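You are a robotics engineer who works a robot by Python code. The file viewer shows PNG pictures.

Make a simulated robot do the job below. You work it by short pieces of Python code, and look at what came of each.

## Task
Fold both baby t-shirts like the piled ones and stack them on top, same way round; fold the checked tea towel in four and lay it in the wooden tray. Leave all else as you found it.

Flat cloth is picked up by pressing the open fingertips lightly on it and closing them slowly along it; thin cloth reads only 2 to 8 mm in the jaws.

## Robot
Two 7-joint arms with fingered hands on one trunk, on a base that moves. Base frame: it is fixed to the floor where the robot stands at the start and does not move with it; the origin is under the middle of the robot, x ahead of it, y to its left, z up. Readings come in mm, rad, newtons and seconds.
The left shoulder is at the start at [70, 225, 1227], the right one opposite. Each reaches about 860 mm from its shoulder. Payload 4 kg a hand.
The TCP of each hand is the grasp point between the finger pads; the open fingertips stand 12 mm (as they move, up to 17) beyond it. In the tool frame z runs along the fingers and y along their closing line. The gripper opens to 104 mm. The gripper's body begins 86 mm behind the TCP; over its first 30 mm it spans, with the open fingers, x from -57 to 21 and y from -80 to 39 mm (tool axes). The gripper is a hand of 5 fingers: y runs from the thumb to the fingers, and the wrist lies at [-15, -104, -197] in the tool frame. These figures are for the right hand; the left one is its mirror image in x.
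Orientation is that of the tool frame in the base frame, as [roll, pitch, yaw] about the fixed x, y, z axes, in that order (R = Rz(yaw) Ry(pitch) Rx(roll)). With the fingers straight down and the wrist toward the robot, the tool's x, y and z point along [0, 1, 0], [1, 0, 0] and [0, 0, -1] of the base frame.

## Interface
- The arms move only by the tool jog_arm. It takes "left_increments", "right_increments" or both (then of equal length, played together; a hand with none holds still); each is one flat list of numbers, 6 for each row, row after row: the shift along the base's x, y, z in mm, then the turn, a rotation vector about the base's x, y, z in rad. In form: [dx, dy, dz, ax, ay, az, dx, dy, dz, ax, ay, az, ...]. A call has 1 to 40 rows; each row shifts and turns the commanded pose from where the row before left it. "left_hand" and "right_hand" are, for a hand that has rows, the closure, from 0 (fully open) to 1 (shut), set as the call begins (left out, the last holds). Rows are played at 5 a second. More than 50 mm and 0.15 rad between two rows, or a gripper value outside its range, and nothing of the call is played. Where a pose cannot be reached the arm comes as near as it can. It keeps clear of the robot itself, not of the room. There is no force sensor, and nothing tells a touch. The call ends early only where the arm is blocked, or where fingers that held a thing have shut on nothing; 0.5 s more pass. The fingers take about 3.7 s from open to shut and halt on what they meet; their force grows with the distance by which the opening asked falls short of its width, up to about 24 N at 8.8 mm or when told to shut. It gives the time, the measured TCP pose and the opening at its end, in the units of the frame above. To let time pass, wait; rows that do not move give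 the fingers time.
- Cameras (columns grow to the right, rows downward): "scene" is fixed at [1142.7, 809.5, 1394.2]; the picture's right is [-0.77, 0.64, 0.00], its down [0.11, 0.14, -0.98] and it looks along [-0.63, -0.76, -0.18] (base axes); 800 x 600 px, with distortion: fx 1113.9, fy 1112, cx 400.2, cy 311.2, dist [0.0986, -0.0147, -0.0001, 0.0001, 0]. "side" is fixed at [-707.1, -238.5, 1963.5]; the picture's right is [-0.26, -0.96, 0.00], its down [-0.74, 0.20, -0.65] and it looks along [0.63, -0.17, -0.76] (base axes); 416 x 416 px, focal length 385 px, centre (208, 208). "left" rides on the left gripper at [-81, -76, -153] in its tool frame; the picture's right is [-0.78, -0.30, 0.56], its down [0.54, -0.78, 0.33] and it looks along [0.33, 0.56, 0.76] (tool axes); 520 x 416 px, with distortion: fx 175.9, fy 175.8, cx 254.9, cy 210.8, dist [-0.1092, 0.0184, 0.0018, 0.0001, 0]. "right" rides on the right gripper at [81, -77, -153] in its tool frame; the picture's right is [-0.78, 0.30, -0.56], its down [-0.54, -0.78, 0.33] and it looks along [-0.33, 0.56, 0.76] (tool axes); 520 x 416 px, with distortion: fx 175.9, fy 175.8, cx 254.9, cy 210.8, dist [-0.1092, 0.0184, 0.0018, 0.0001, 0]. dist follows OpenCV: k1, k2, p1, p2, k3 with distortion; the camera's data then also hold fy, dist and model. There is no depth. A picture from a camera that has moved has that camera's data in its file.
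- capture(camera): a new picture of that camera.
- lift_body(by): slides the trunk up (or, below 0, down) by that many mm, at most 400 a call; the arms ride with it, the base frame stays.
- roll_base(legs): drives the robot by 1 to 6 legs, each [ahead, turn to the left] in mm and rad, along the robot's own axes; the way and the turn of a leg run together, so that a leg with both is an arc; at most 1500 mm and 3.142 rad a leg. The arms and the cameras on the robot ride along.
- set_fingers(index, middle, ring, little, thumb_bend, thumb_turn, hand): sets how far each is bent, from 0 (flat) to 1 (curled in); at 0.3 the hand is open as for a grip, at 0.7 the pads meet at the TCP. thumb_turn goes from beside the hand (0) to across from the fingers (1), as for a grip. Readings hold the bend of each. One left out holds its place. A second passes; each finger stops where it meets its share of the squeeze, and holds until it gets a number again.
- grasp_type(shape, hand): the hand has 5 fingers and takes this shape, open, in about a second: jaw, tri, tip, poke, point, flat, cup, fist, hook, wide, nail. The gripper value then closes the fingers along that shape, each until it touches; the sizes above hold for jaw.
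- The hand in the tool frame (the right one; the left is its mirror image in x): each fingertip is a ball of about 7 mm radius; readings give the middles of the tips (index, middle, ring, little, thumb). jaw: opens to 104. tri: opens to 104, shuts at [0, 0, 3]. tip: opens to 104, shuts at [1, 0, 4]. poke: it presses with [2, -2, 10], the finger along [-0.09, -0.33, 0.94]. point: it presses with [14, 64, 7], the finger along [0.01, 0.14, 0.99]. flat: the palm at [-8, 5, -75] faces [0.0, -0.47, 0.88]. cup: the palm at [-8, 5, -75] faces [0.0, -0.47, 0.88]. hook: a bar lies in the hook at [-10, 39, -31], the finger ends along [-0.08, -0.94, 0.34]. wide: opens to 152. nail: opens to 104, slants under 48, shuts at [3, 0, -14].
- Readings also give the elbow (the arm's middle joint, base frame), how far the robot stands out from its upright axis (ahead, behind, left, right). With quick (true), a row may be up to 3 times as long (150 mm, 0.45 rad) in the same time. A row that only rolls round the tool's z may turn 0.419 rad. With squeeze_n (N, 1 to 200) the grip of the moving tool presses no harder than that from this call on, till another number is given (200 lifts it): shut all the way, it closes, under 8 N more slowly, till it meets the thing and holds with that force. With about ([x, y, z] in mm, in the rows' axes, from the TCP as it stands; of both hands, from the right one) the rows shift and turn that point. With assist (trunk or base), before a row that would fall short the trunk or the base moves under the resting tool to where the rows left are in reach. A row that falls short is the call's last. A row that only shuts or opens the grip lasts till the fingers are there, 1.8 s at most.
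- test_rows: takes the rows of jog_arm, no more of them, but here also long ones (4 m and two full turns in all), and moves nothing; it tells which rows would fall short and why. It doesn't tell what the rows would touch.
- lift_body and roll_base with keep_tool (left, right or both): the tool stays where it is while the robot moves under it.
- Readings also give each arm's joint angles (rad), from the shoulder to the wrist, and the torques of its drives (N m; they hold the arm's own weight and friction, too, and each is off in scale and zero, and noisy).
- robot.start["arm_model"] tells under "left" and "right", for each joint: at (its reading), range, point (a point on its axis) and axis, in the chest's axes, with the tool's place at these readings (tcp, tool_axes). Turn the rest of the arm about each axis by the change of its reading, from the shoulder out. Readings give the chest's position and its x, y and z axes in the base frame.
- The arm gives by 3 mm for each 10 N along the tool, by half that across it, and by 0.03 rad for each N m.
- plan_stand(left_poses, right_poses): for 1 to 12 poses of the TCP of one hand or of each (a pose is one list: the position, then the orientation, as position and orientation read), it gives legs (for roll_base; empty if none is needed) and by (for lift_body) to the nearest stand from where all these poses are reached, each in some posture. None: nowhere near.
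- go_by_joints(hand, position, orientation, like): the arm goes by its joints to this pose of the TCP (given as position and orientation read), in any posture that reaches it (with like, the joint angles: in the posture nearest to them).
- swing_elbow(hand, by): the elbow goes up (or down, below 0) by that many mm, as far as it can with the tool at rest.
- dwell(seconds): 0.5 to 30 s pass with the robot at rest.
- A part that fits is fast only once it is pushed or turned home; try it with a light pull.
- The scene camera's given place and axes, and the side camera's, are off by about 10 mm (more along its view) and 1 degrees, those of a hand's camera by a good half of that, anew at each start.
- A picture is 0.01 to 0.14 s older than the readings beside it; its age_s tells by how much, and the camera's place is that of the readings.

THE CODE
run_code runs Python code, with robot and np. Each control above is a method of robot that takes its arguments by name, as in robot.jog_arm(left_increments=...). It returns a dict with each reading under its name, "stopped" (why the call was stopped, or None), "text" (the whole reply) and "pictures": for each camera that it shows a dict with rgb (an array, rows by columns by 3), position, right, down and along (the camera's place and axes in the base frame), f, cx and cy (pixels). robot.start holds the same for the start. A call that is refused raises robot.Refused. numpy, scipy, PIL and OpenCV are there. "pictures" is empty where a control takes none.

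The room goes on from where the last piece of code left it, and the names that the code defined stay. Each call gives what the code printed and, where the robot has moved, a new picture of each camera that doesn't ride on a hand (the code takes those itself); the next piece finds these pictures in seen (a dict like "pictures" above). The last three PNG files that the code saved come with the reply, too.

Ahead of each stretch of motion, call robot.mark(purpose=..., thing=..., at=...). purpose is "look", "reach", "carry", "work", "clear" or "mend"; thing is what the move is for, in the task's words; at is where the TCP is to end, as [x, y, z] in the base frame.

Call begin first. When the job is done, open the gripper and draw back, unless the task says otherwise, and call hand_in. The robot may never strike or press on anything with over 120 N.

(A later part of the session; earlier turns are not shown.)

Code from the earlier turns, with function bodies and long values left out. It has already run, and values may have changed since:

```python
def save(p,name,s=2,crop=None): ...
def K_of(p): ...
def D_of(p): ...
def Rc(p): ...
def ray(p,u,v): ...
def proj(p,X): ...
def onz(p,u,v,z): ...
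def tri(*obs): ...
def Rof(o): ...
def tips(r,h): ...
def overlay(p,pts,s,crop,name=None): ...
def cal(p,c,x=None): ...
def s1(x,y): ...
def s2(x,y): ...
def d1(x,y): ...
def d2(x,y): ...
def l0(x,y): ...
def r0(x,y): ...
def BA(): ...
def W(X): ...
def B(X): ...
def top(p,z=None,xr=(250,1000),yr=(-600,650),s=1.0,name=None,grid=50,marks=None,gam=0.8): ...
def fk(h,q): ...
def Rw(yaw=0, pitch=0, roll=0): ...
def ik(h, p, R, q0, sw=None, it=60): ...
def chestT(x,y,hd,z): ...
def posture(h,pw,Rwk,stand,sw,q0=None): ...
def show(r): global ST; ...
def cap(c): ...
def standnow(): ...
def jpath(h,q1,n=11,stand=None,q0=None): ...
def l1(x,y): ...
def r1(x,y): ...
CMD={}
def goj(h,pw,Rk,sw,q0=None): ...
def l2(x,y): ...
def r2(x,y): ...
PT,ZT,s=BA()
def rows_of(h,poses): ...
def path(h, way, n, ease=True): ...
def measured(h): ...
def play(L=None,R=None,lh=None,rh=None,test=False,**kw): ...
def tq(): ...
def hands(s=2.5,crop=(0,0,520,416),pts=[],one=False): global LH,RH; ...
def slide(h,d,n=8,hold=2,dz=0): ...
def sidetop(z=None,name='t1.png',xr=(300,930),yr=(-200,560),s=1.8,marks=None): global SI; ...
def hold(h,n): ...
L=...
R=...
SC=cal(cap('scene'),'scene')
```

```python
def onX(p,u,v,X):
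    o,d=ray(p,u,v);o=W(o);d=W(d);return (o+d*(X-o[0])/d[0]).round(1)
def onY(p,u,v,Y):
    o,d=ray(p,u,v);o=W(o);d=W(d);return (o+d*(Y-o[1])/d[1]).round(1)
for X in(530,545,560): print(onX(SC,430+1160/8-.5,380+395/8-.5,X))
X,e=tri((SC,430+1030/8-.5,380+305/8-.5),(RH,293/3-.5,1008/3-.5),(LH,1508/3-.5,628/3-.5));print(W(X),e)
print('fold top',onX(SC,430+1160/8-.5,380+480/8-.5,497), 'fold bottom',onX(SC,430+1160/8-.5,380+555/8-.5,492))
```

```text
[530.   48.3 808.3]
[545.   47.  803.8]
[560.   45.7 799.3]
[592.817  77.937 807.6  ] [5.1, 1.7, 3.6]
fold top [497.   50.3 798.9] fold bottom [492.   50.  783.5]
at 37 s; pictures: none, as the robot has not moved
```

```python
R=path('right',[((540,55,842),Rw(10),5),((490,55,825),Rw(8),7),((488,55,807),Rw(8),8.5),((520,55,805),None,10.5),((600,55,803),None,15),((660,50,825),Rw(15),17.5),((725,42,830),Rw(24),20)],22,ease=False)
robot.mark(purpose='mend',thing='yellow baby t-shirt',at=B([725,42,830]).tolist())
r=play(None,R)
hands(3,(0,0,520,416));SC=cal(cap('scene'),'scene');overlay(SC,[],8,(430,380,620,470),'scene1.png');
```

```text
t 41.5 stopped None
left W [674.4 254.7 834.5] yaw/pitch/roll [-5.1  0.1 -0.1] open 39.9 elbow [274. 362. 996.] q [ 0.75  0.11 -0.75  1.22  0.41 -1.11  0.24]
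right W [725.9  42.3 830.7] yaw/pitch/roll [23.9 -0.1  0.3] open 39.5 elbow [ 408. -216.  966.] q [ 0.51  0.39 -0.45  1.52  0.34 -1.22  0.35]
chest [  71.3   25.4 1227.2] 19.8 base [73.1 24.6] 19.9
left err [-0.6 -0.3 -0.5] [-0.1 -0.1 -0.1] tipsW z [830.2 830.3 834.2 846.7 830.9]
right err [0.9 0.3 0.7] [ 0.2  0.2 -0.1] tipsW z [826.6 826.9 830.5 843.3 827.7]
at 41 s; pictures: scene, side, left.png, right.png, scene1.png
```

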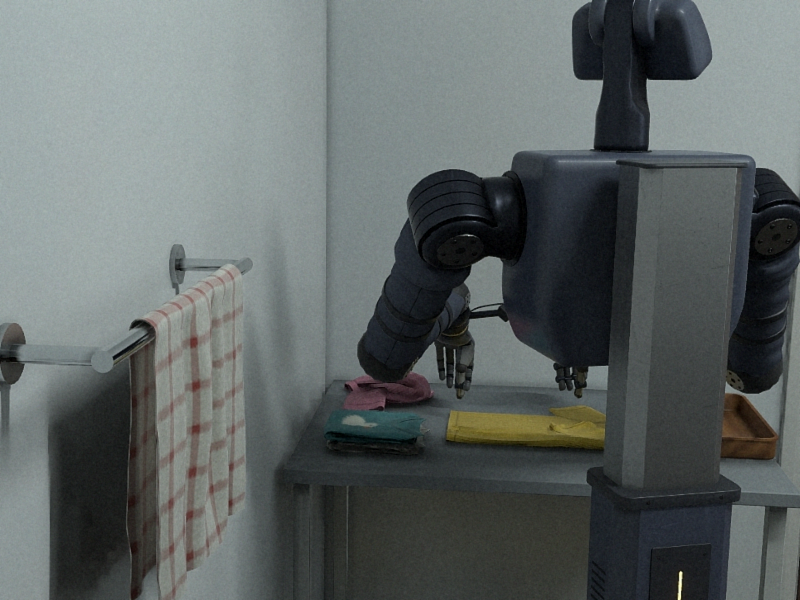

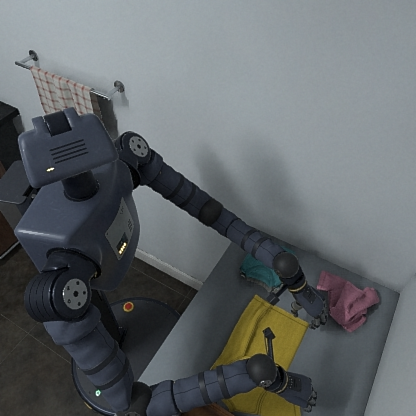

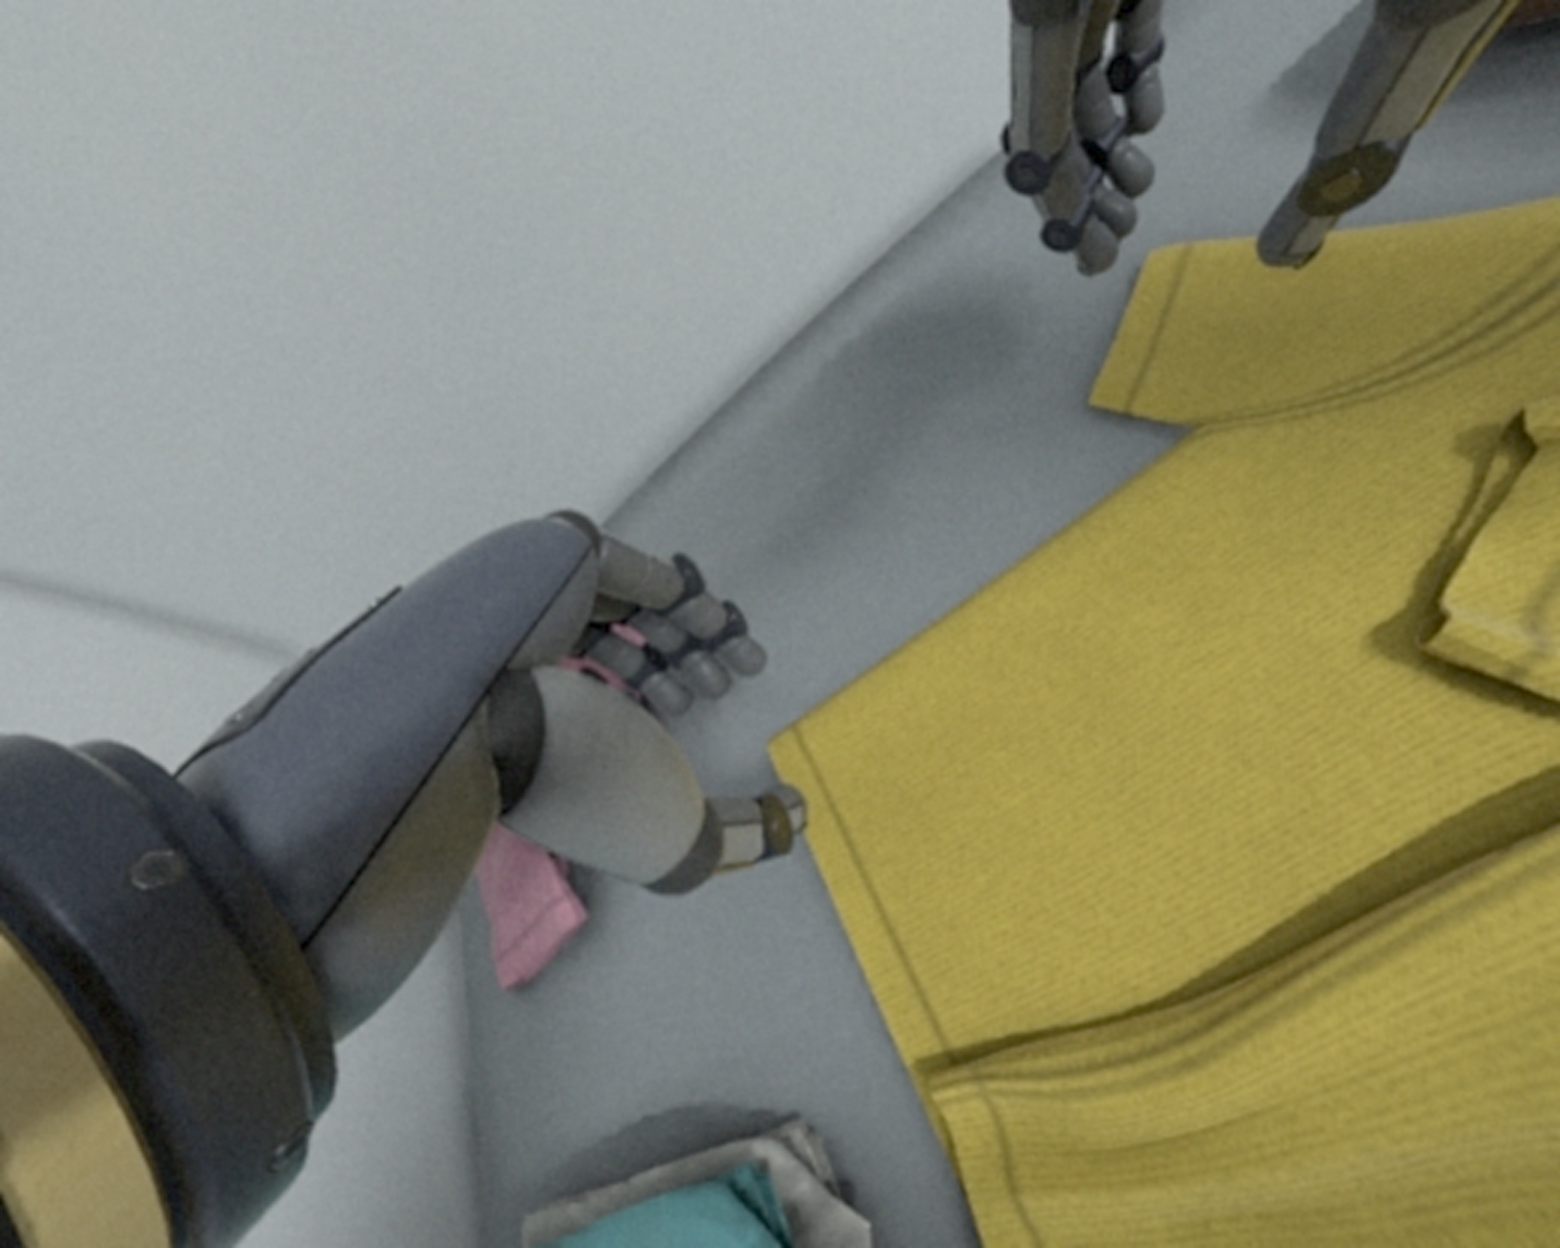

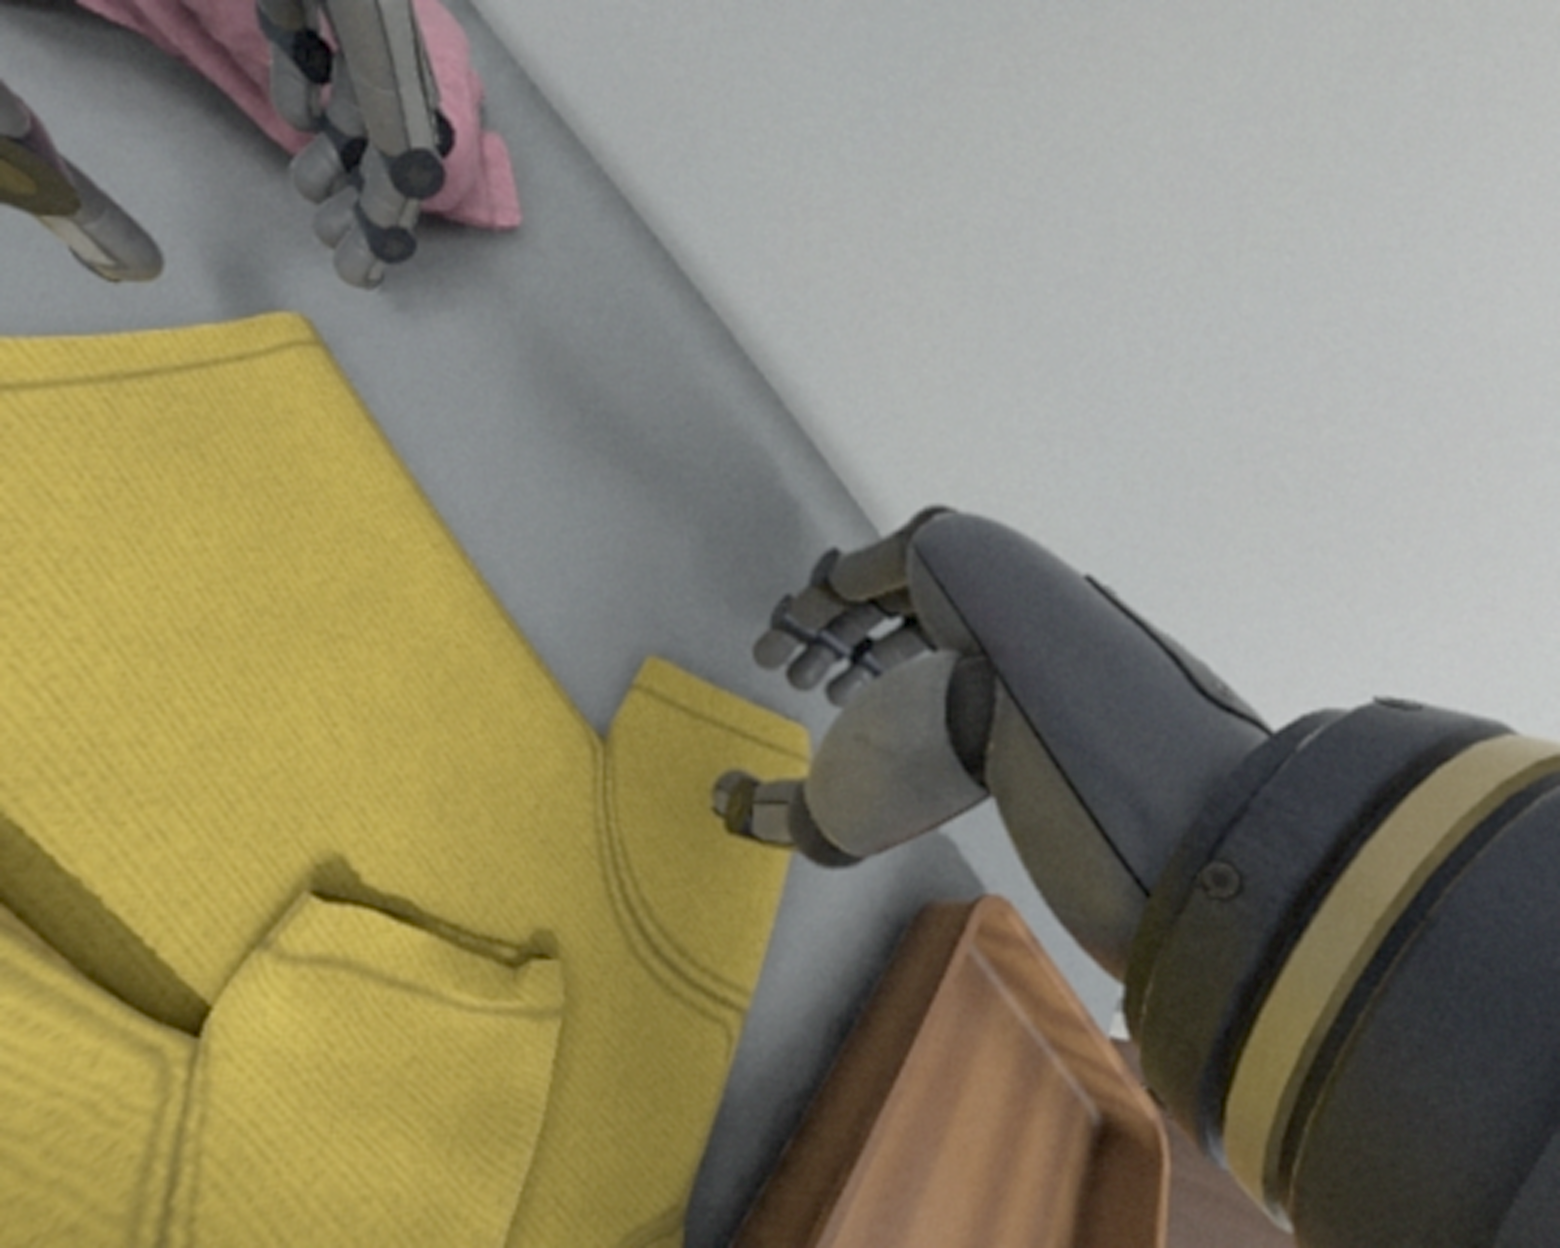

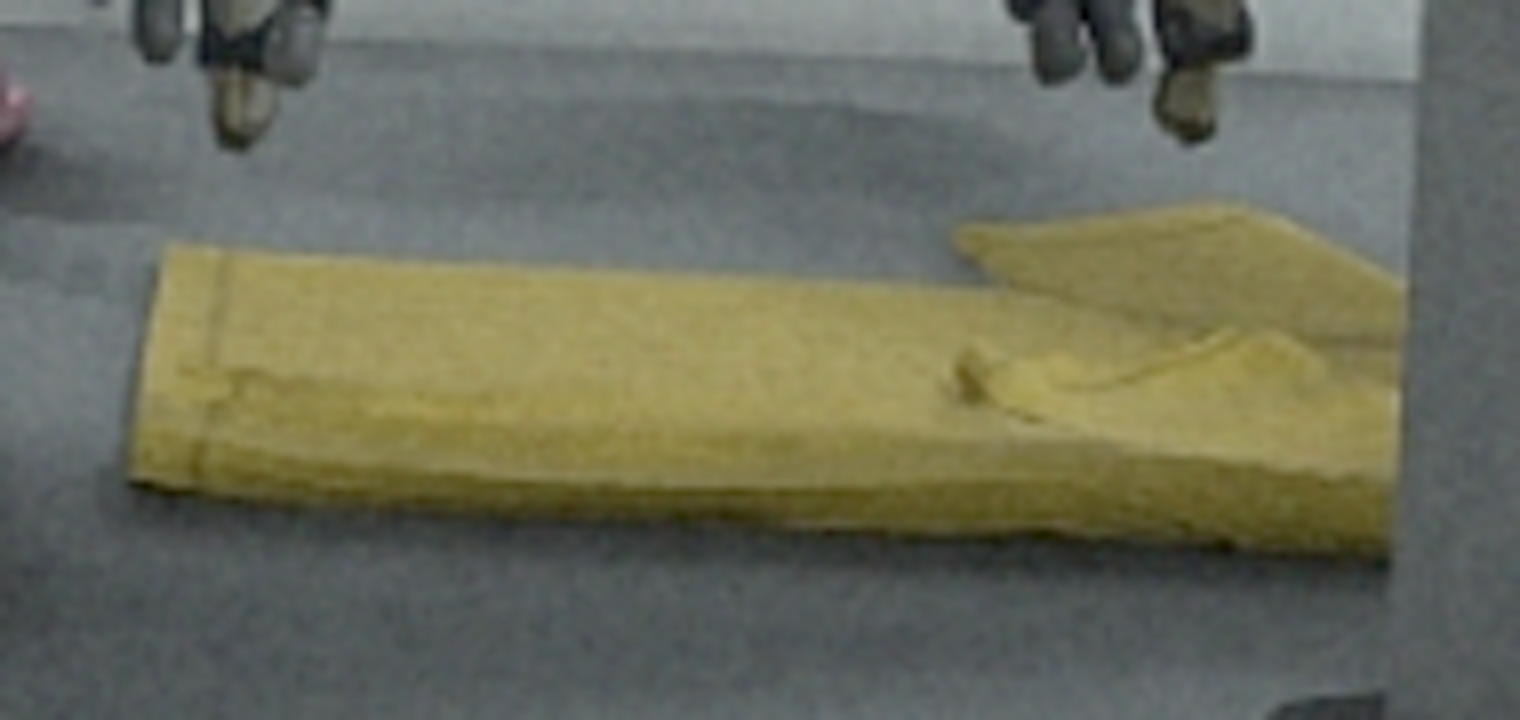

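```python
robot.mark(purpose='reach',thing='yellow baby t-shirt',at=B([685,255,791.5]).tolist())
r=play(path('left',[((685,255,803),None,3),((685,255,791.5),None,5)],6),path('right',[((744,45,803),Rw(28),3),((744,45,791.5),None,5)],6),.73,.73);tq()
hands(4,(170,150,370,350),one=True);import shutil;shutil.copy('hands.png','hands0.png')
robot.mark(purpose='work',thing='yellow baby t-shirt',at=B([674,255,791.5]).tolist())
r=play(slide('left',-10,5,2),slide('right',-10,5,2),1,1);tq()
hands(4,(170,150,370,350),one=True)
```

```text
t 43.2 stopped None
left W [684.6 254.8 792.7] yaw/pitch/roll [-5.1  0.1 -0.1] open 27.3 elbow [278. 348. 995.] q [ 0.75  0.06 -0.76  1.05  0.4  -0.97  0.2 ]
right W [744.1  45.6 792.7] yaw/pitch/roll [27.8 -0.   0. ] open 27.9 elbow [ 414. -206.  969.] q [ 0.54  0.37 -0.48  1.34  0.39 -1.06  0.24]
chest [  70.4   25.4 1227.2] 19.8 base [73.1 24.6] 20.0
left err [-0.4 -0.2  1.2] [-0.1 -0.1 -0.1] tipsW z [788.5 788.7 791.9 805.4 789.6]
right err [0.1 0.6 1.2] [-0.   0.  -0.2] tipsW z [788.4 788.3 793.  805.6 789.5]
tq [13.27, -2.93, 2.77, 5.76, -0.08, 0.63, -0.05] [13.52, 1.94, 3.59, 5.22, -0.09, 0.41, -0.04]
t 45.1 stopped None
left W [675.1 254.9 793.9] yaw/pitch/roll [-5.2  0.3 -0. ] open 0.0 elbow [271. 352. 989.] q [ 0.72  0.09 -0.76  1.12  0.4  -0.99  0.21]
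right W [735.1  41.1 793.7] yaw/pitch/roll [27.7 -0.   0. ] open 0.0 elbow [ 408. -214.  965.] q [ 0.51  0.38 -0.47  1.39  0.39 -1.08  0.25]
chest [  70.    25.4 1227.2] 19.8 base [73.1 24.6] 20.0
left err [ 0.  -0.9  2.4] [-0.  -0.3 -0.2] tipsW z [790.3 788.2 793.4 806.1 790.9]
right err [-0.   0.8  2.2] [-0.   0.  -0.3] tipsW z [789.5 790.1 793.5 805.5 789.1]
tq [11.83, -2.34, 3.04, 5.96, 0.03, 0.39, 0.07] [12.22, 3.05, 3.5, 4.65, -0.16, 0.5, -0.09]
at 45 s; pictures: scene, side, hands0.png, hands.png
```

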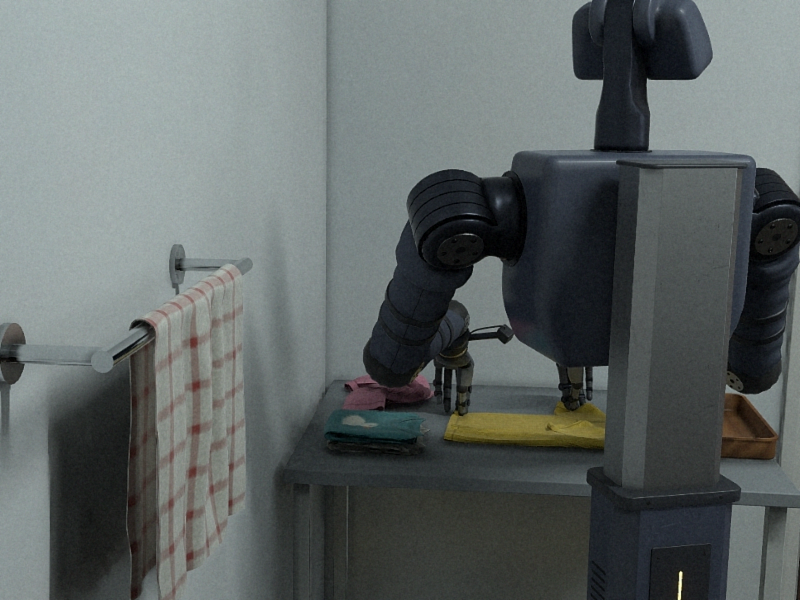

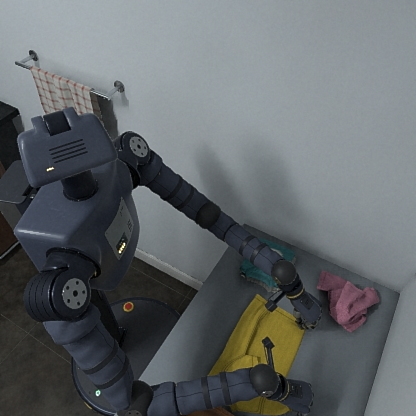

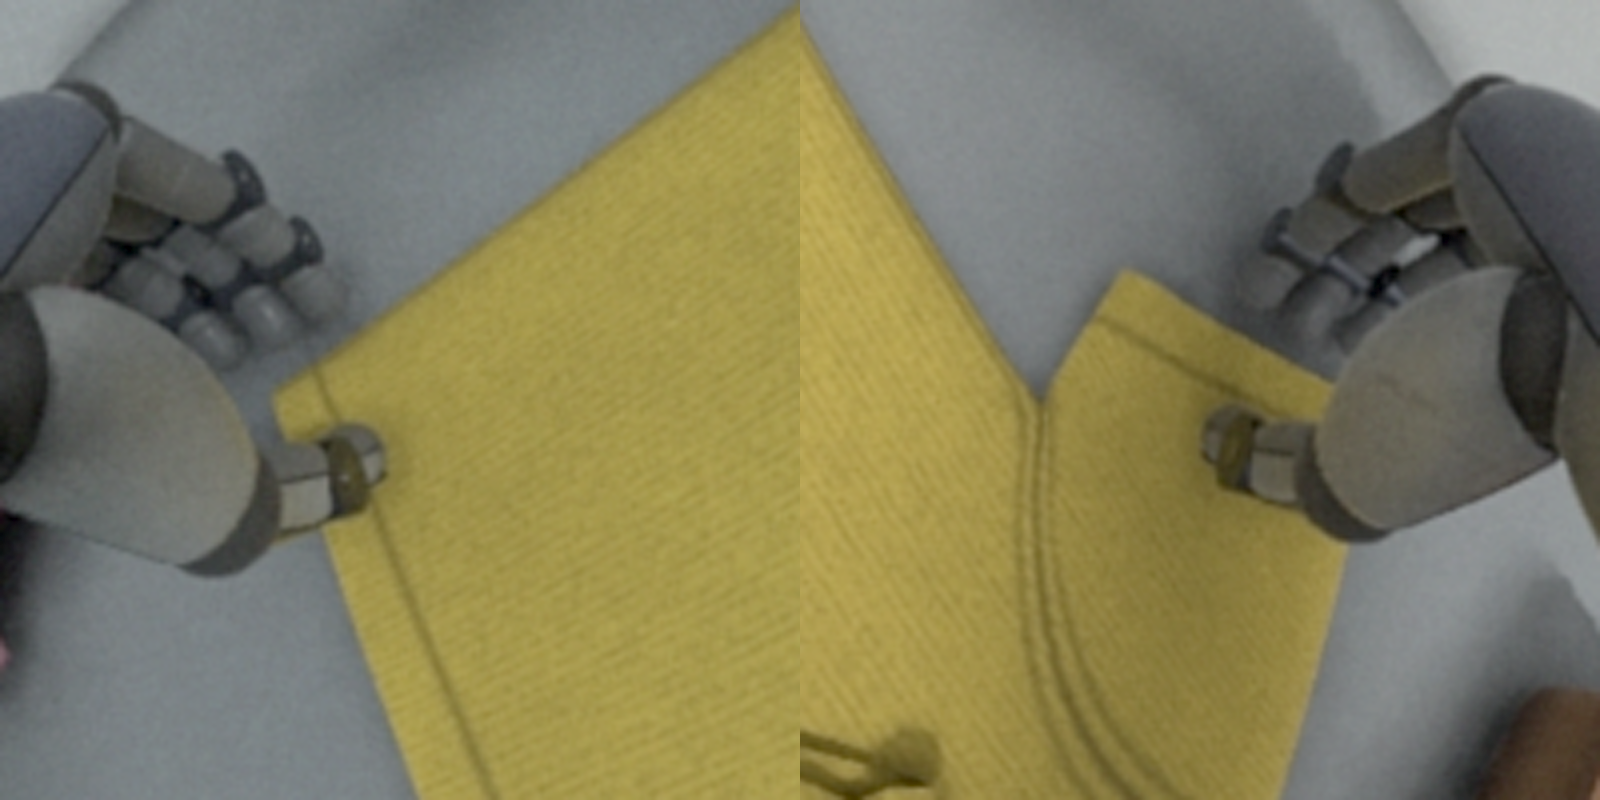

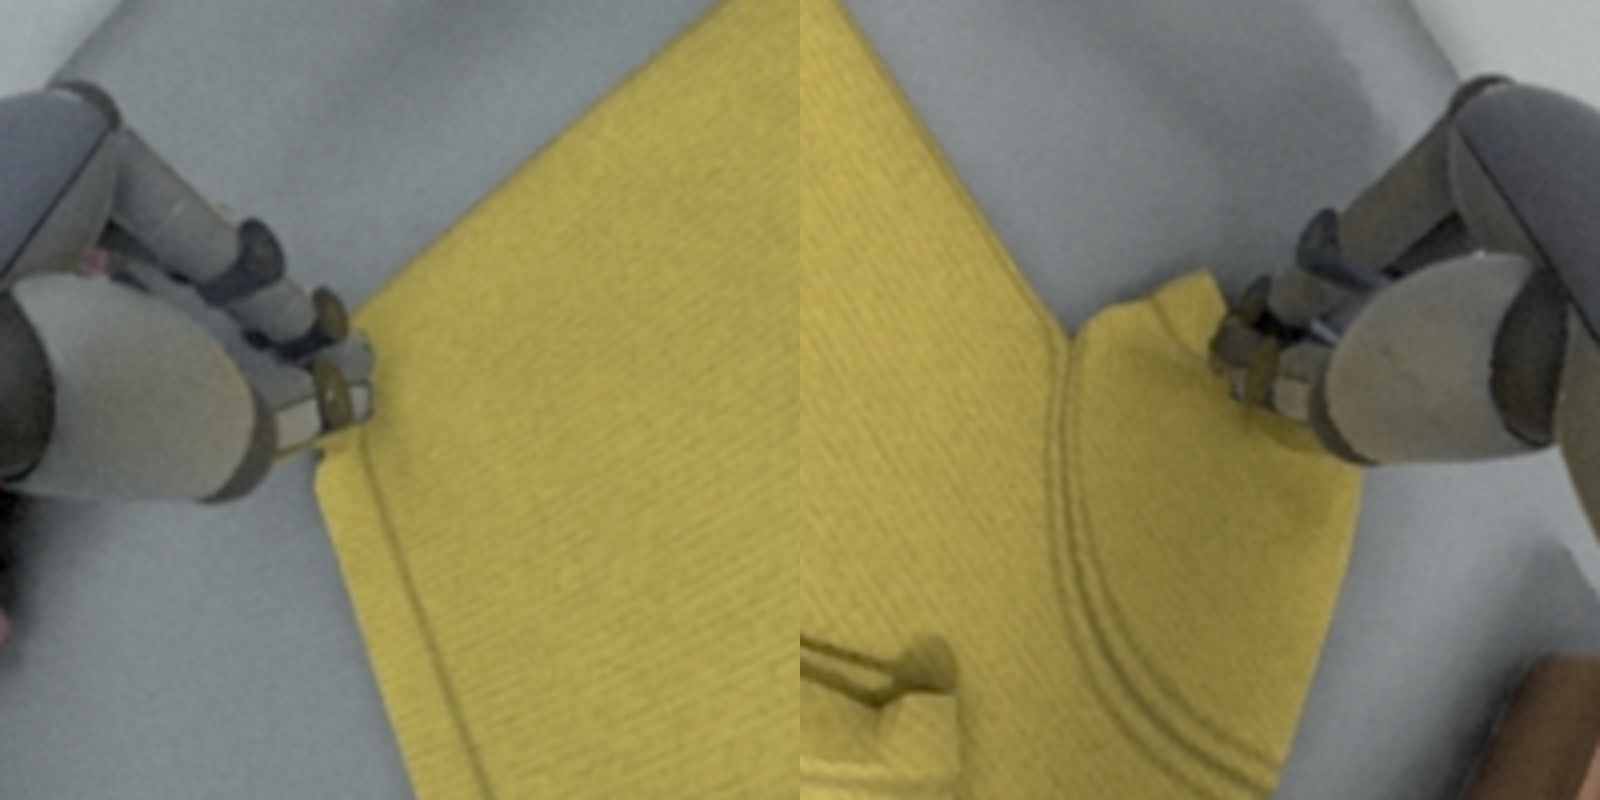

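```python
robot.mark(purpose='work',thing='yellow baby t-shirt',at=B([535,42,812]).tolist())
r=play(path('left',[((668,255,812),Rw(-7))],4),path('right',[((722,41,828),Rw(24))],4))
hands(4,(170,150,370,350),one=True);SC=cal(cap('scene'),'scene');overlay(SC,[],8,(430,370,620,470),'scene1.png');
```

```text
t 46.8 stopped None
left W [667.9 254.9 811.6] yaw/pitch/roll [-6.9 -0.1  0. ] open 0.0 elbow [266. 361. 989.] q [ 0.72  0.12 -0.75  1.2   0.43 -1.06  0.2 ]
right W [721.8  41.  827.9] yaw/pitch/roll [23.8  0.1 -0.1] open 0.0 elbow [ 407. -221.  966.] q [ 0.5   0.4  -0.47  1.54  0.34 -1.21  0.37]
chest [  71.1   25.7 1227.1] 19.8 base [73.1 24.6] 20.0
left err [-0.1 -0.1 -0.4] [0.  0.1 0.1] tipsW z [807.2 805.9 811.1 823.8 808.6]
right err [-0.2  0.  -0.1] [-0.1 -0.1 -0.2] tipsW z [823.8 823.8 828.6 840.7 824.9]
at 48 s; pictures: scene, side, hands.png, scene1.png
```

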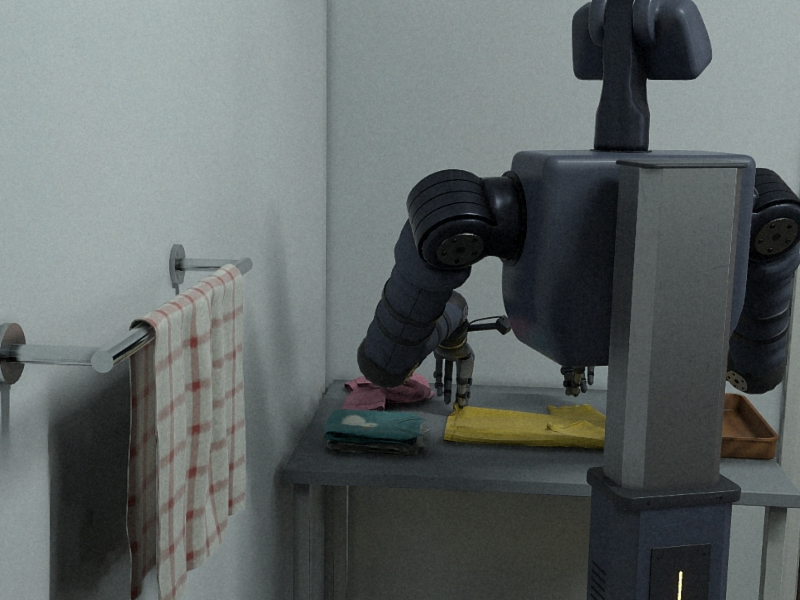

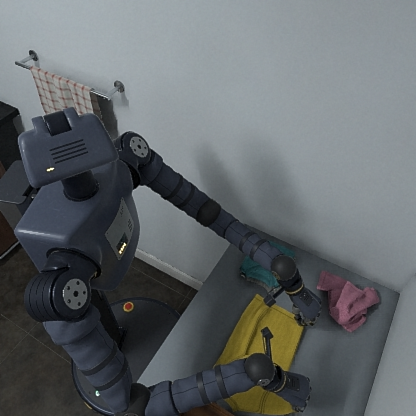

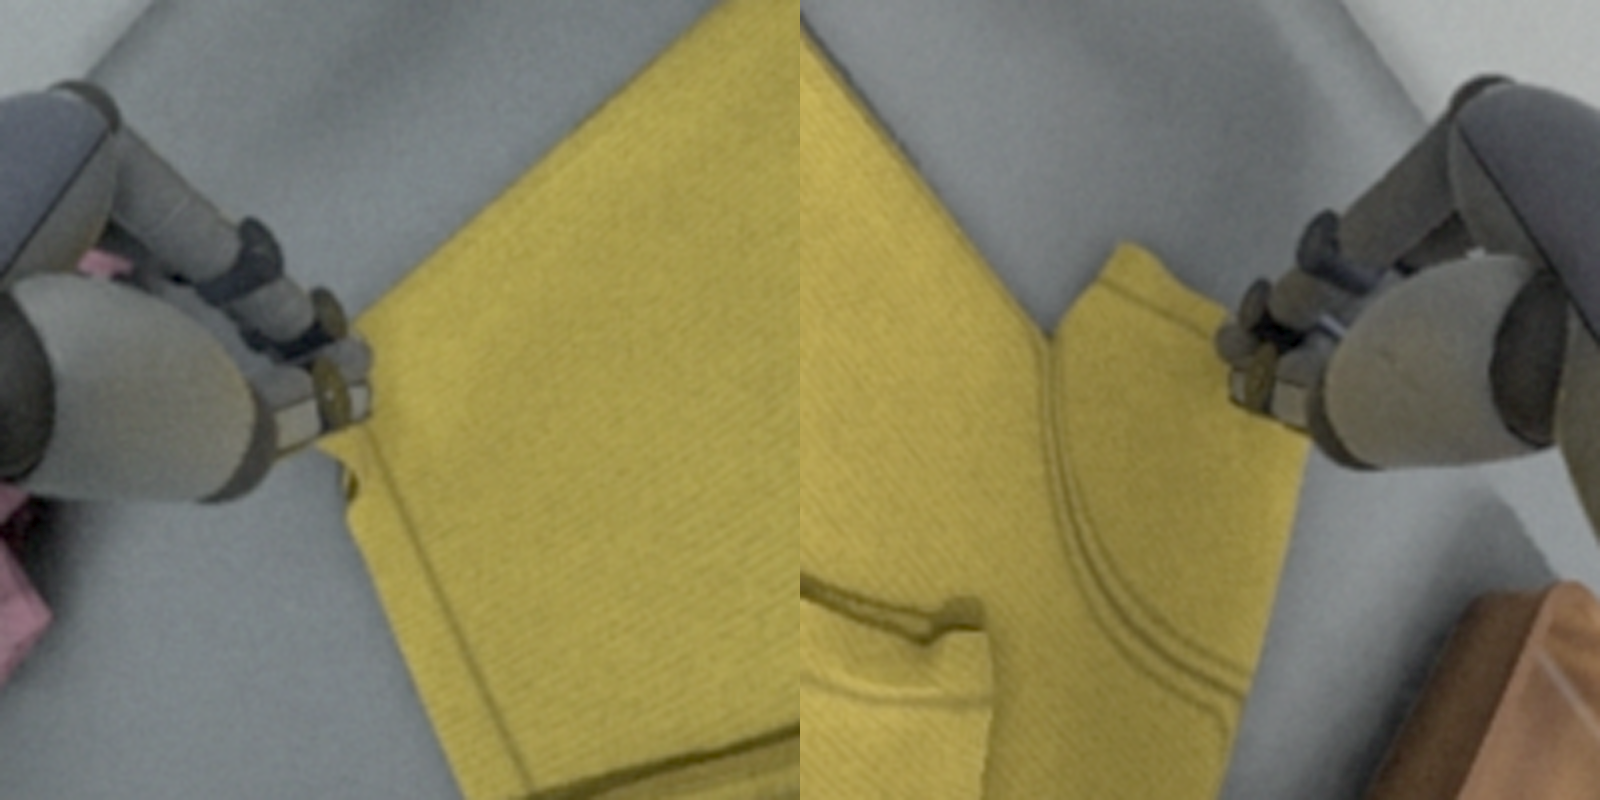

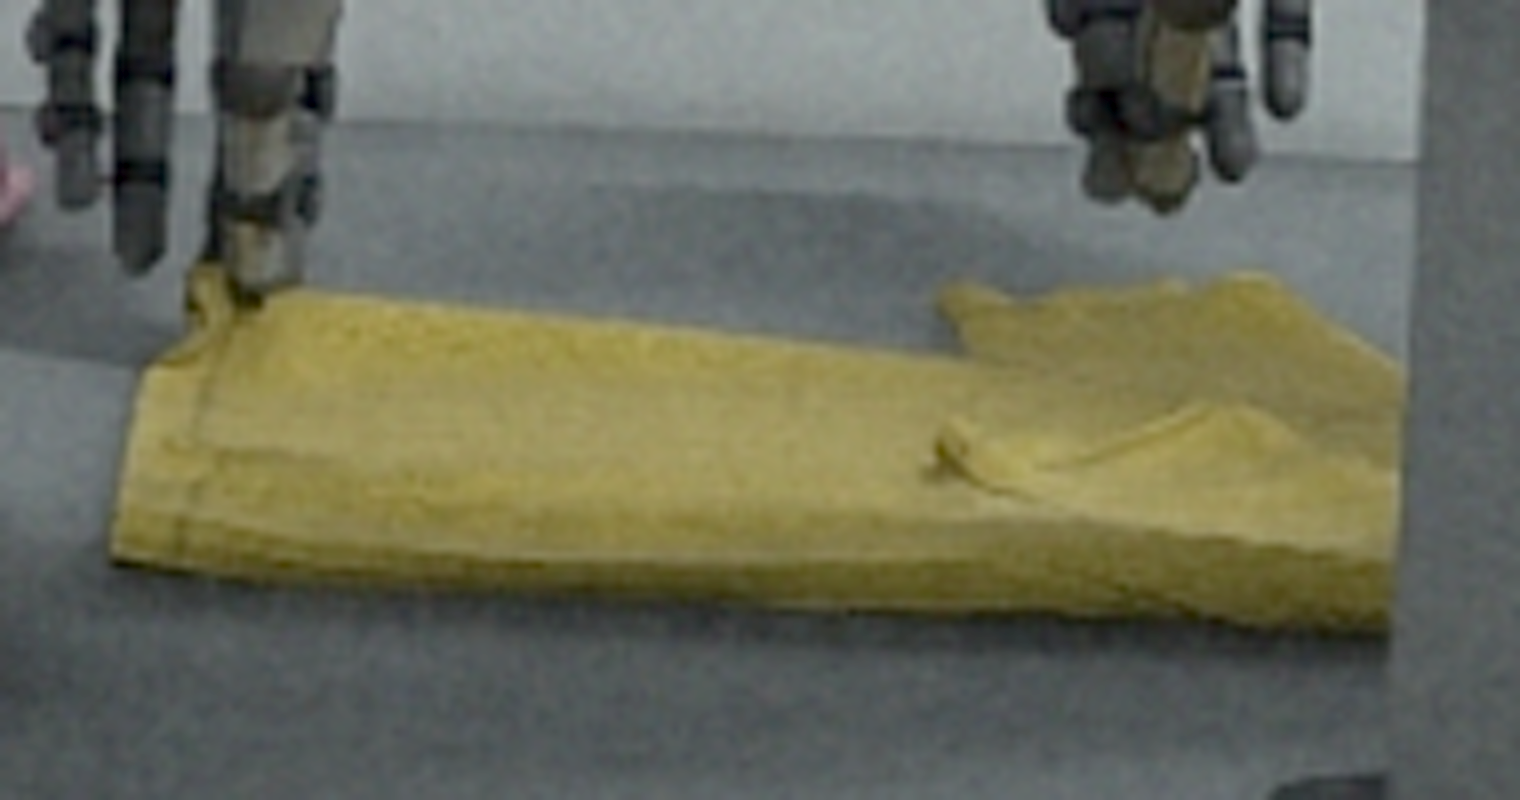

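```python
top(RH,ZT+5,xr=(600,820),yr=(-80,160),s=4,name='t2.png');top(LH,ZT+5,xr=(600,820),yr=(-80,160),s=4,name='t3.png');
```

```text
at 48 s; pictures: t2.png, t3.png
```

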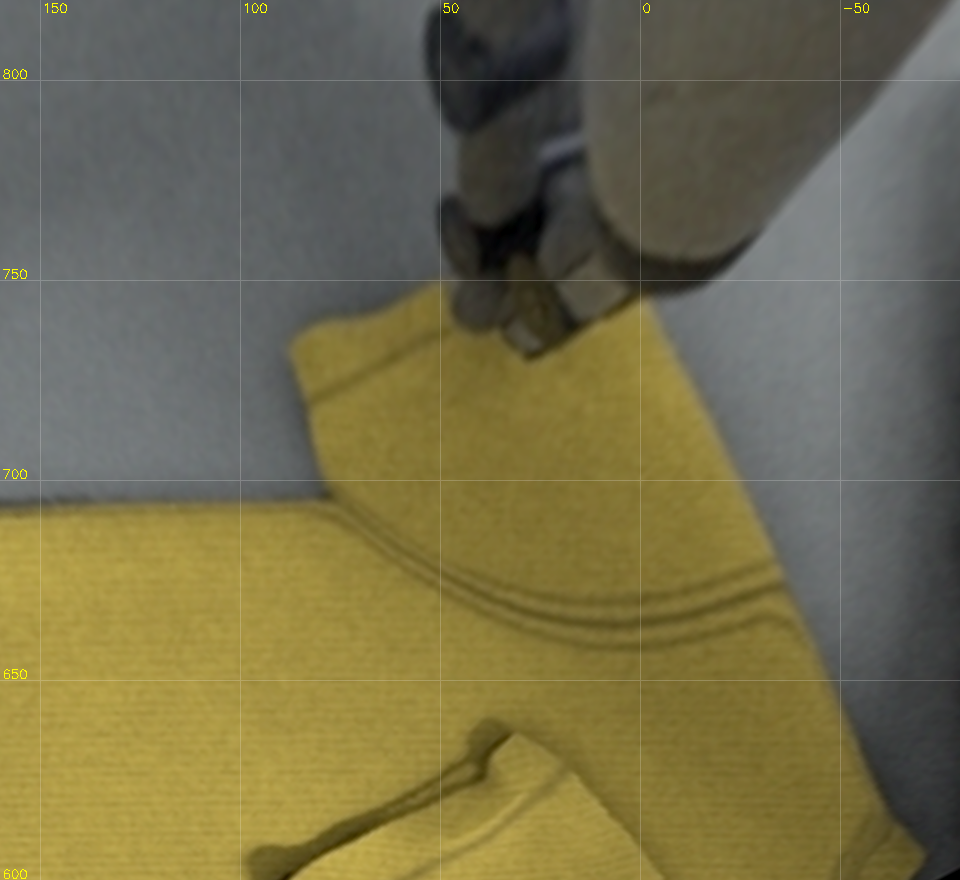

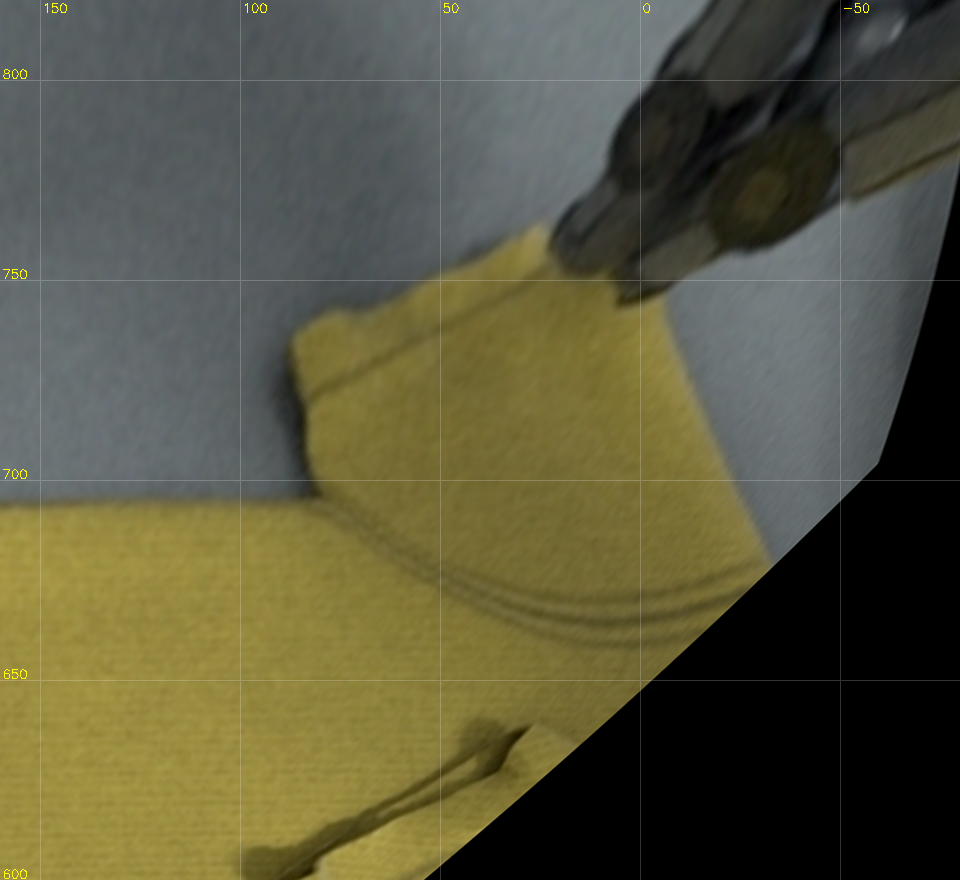

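```python
robot.mark(purpose='mend',thing='yellow baby t-shirt',at=B([728,39,791.5]).tolist())
r=play(None,path('right',[((728,39,806),Rw(25),4),((728,39,791.5),None,6)],7),None,.70)
r=play(None,slide('right',-11,5,2),None,1)
robot.mark(purpose='work',thing='yellow baby t-shirt',at=B([550,42,812]).tolist())
r=play(None,path('right',[((706,36,826),Rw(20))],4))
hands(4,(170,150,370,350),one=True);SC=cal(cap('scene'),'scene');overlay(SC,[],8,(430,370,620,470),'scene1.png');
```

```text
t 49.7 stopped None
left W [667.7 254.7 811.9] yaw/pitch/roll [-6.9 -0.1  0. ] open 0.0 elbow [266. 361. 989.] q [ 0.72  0.12 -0.75  1.2   0.43 -1.06  0.2 ]
right W [728.8  39.7 793.3] yaw/pitch/roll [24.9  0.2 -0.1] open 31.7 elbow [ 403. -216.  962.] q [ 0.48  0.39 -0.48  1.43  0.34 -1.1   0.33]
chest [  70.6   25.5 1227.2] 19.8 base [73.1 24.6] 19.9
left err [-0.3 -0.3 -0.1] [0.  0.1 0.1] tipsW z [807.5 806.2 811.4 824.1 808.9]
right err [0.8 0.7 1.8] [-0.  -0.2 -0.1] tipsW z [789.  789.2 792.9 805.7 790. ]
t 51.6 stopped None
left W [667.6 254.8 811.9] yaw/pitch/roll [-6.9 -0.1  0. ] open 0.0 elbow [266. 361. 989.] q [ 0.72  0.12 -0.75  1.2   0.43 -1.06  0.2 ]
right W [718.6  35.3 794.1] yaw/pitch/roll [24.8  0.2 -0.1] open 0.0 elbow [ 397. -224.  959.] q [ 0.46  0.4  -0.48  1.48  0.34 -1.11  0.35]
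chest [  70.5   25.6 1227.2] 19.8 base [73.1 24.6] 20.0
left err [-0.4 -0.2 -0.1] [0.  0.1 0.1] tipsW z [807.5 806.2 811.4 824.1 808.9]
right err [0.6 1.  2.6] [-0.  -0.2 -0.2] tipsW z [790.1 789.3 793.7 806.1 790.5]
t 53.0 stopped None
left W [668.1 254.8 811.7] yaw/pitch/roll [-6.9 -0.1  0. ] open 0.0 elbow [266. 361. 989.] q [ 0.72  0.12 -0.75  1.2   0.43 -1.06  0.2 ]
right W [706.1  36.  825.8] yaw/pitch/roll [19.8  0.1 -0.2] open 0.0 elbow [ 393. -224.  957.] q [ 0.44  0.39 -0.45  1.61  0.26 -1.26  0.46]
chest [  71.1   25.6 1227.2] 19.8 base [73.1 24.6] 19.9
left err [ 0.1 -0.2 -0.3] [0.  0.1 0.1] tipsW z [807.3 806.  811.2 823.9 808.7]
right err [ 0.1  0.  -0.2] [-0.1 -0.1 -0.2] tipsW z [821.1 821.3 825.4 837.9 822.8]
at 53 s; pictures: scene, side, hands.png, scene1.png
```

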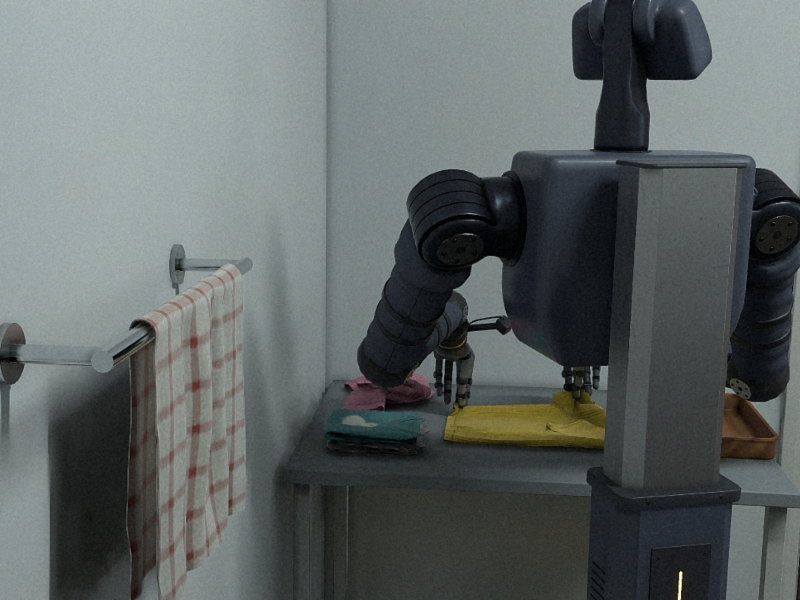

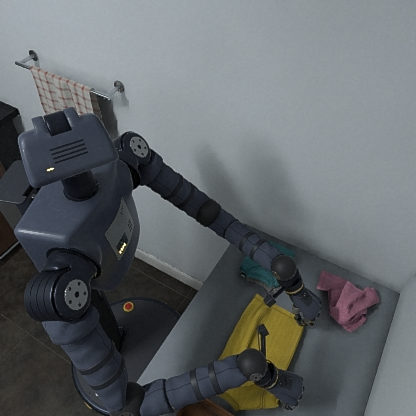

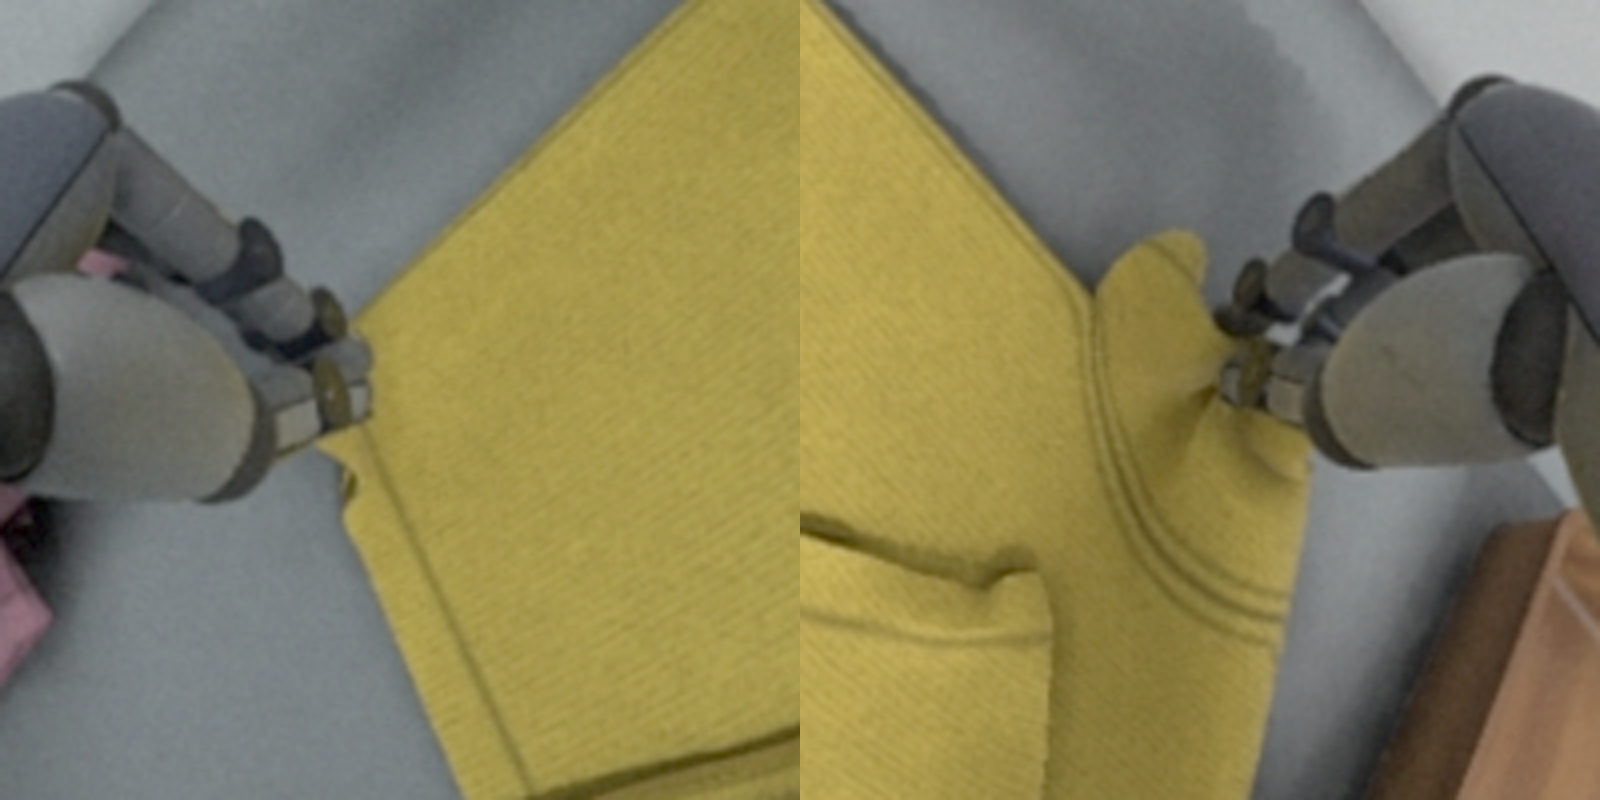

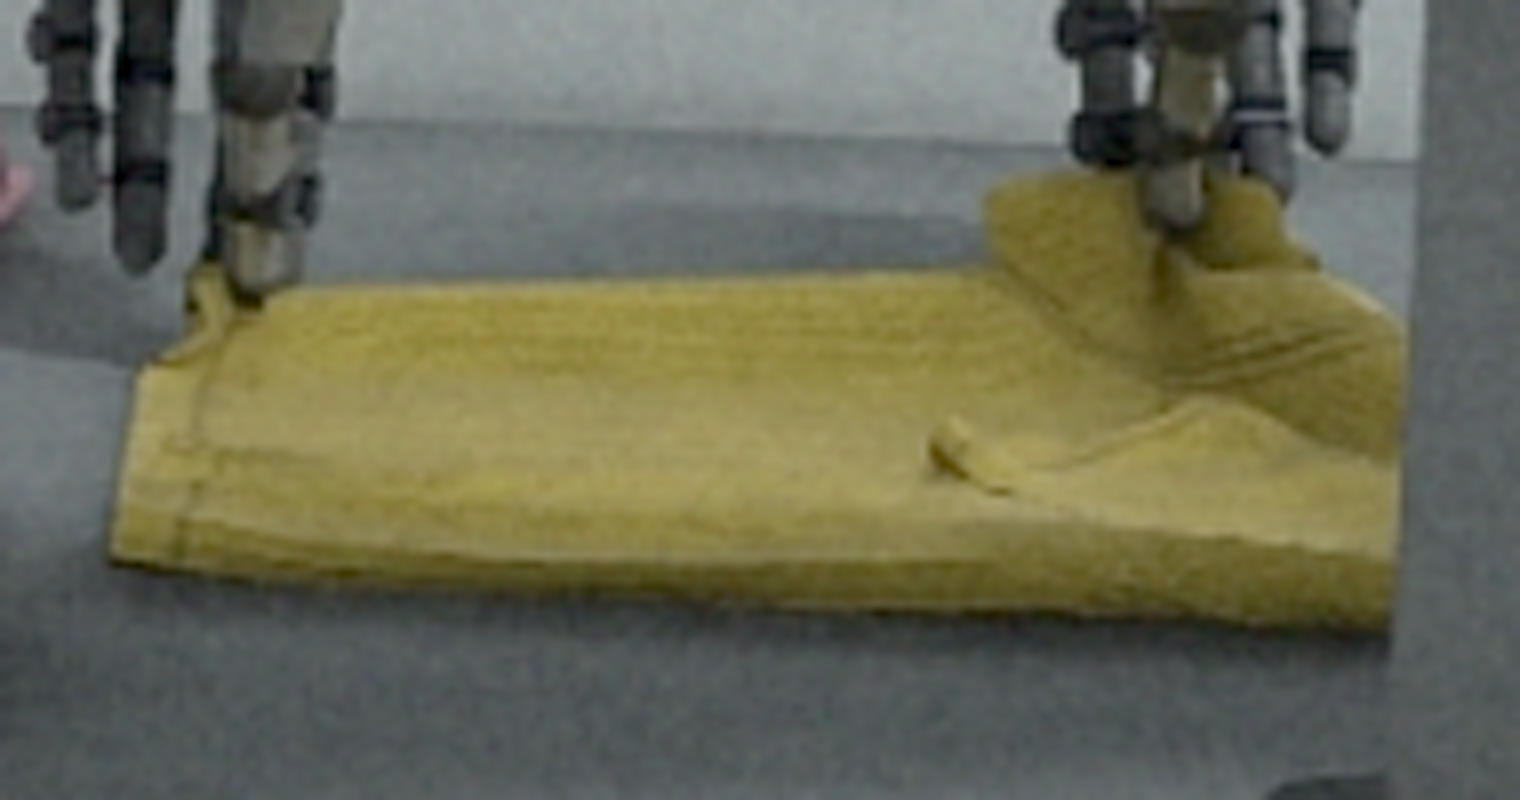

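```python
L=path('left',[((655,255,826),Rw(-8),1),((633,255,831),Rw(-9),2),((612,255,822),Rw(-10),3),((603,255,809),Rw(-10),4)],12)
R=path('right',[((678,37,856),Rw(15),1),((633,38,868),Rw(10),2),((585,38,852),Rw(5),3),((562,38,819),Rw(2),4)],12)
r=play(L,R)
hands(3);sidetop();
```

```text
t 56.1 stopped None
left W [602.7 254.5 808.5] yaw/pitch/roll [-9.8 -0.1 -0.1] open 0.0 elbow [212. 389. 963.] q [ 0.57  0.25 -0.75  1.5   0.43 -1.13  0.22]
right W [562.   38.1 819. ] yaw/pitch/roll [2.  0.1 0. ] open 0.0 elbow [ 303. -231.  916.] q [ 0.14  0.32 -0.56  2.04 -0.16 -1.57  0.9 ]
chest [  71.1   25.5 1227.1] 19.8 base [73.1 24.6] 20.0
left err [-0.3 -0.5 -0.5] [-0.1  0.1  0.2] tipsW z [804.1 802.8 807.9 820.6 805.5]
right err [-0.   0.1  0. ] [ 0.  -0.1  0. ] tipsW z [814.1 814.5 818.5 831.  815.8]
at 57 s; pictures: scene, side, left.png, right.png, t1.png
```

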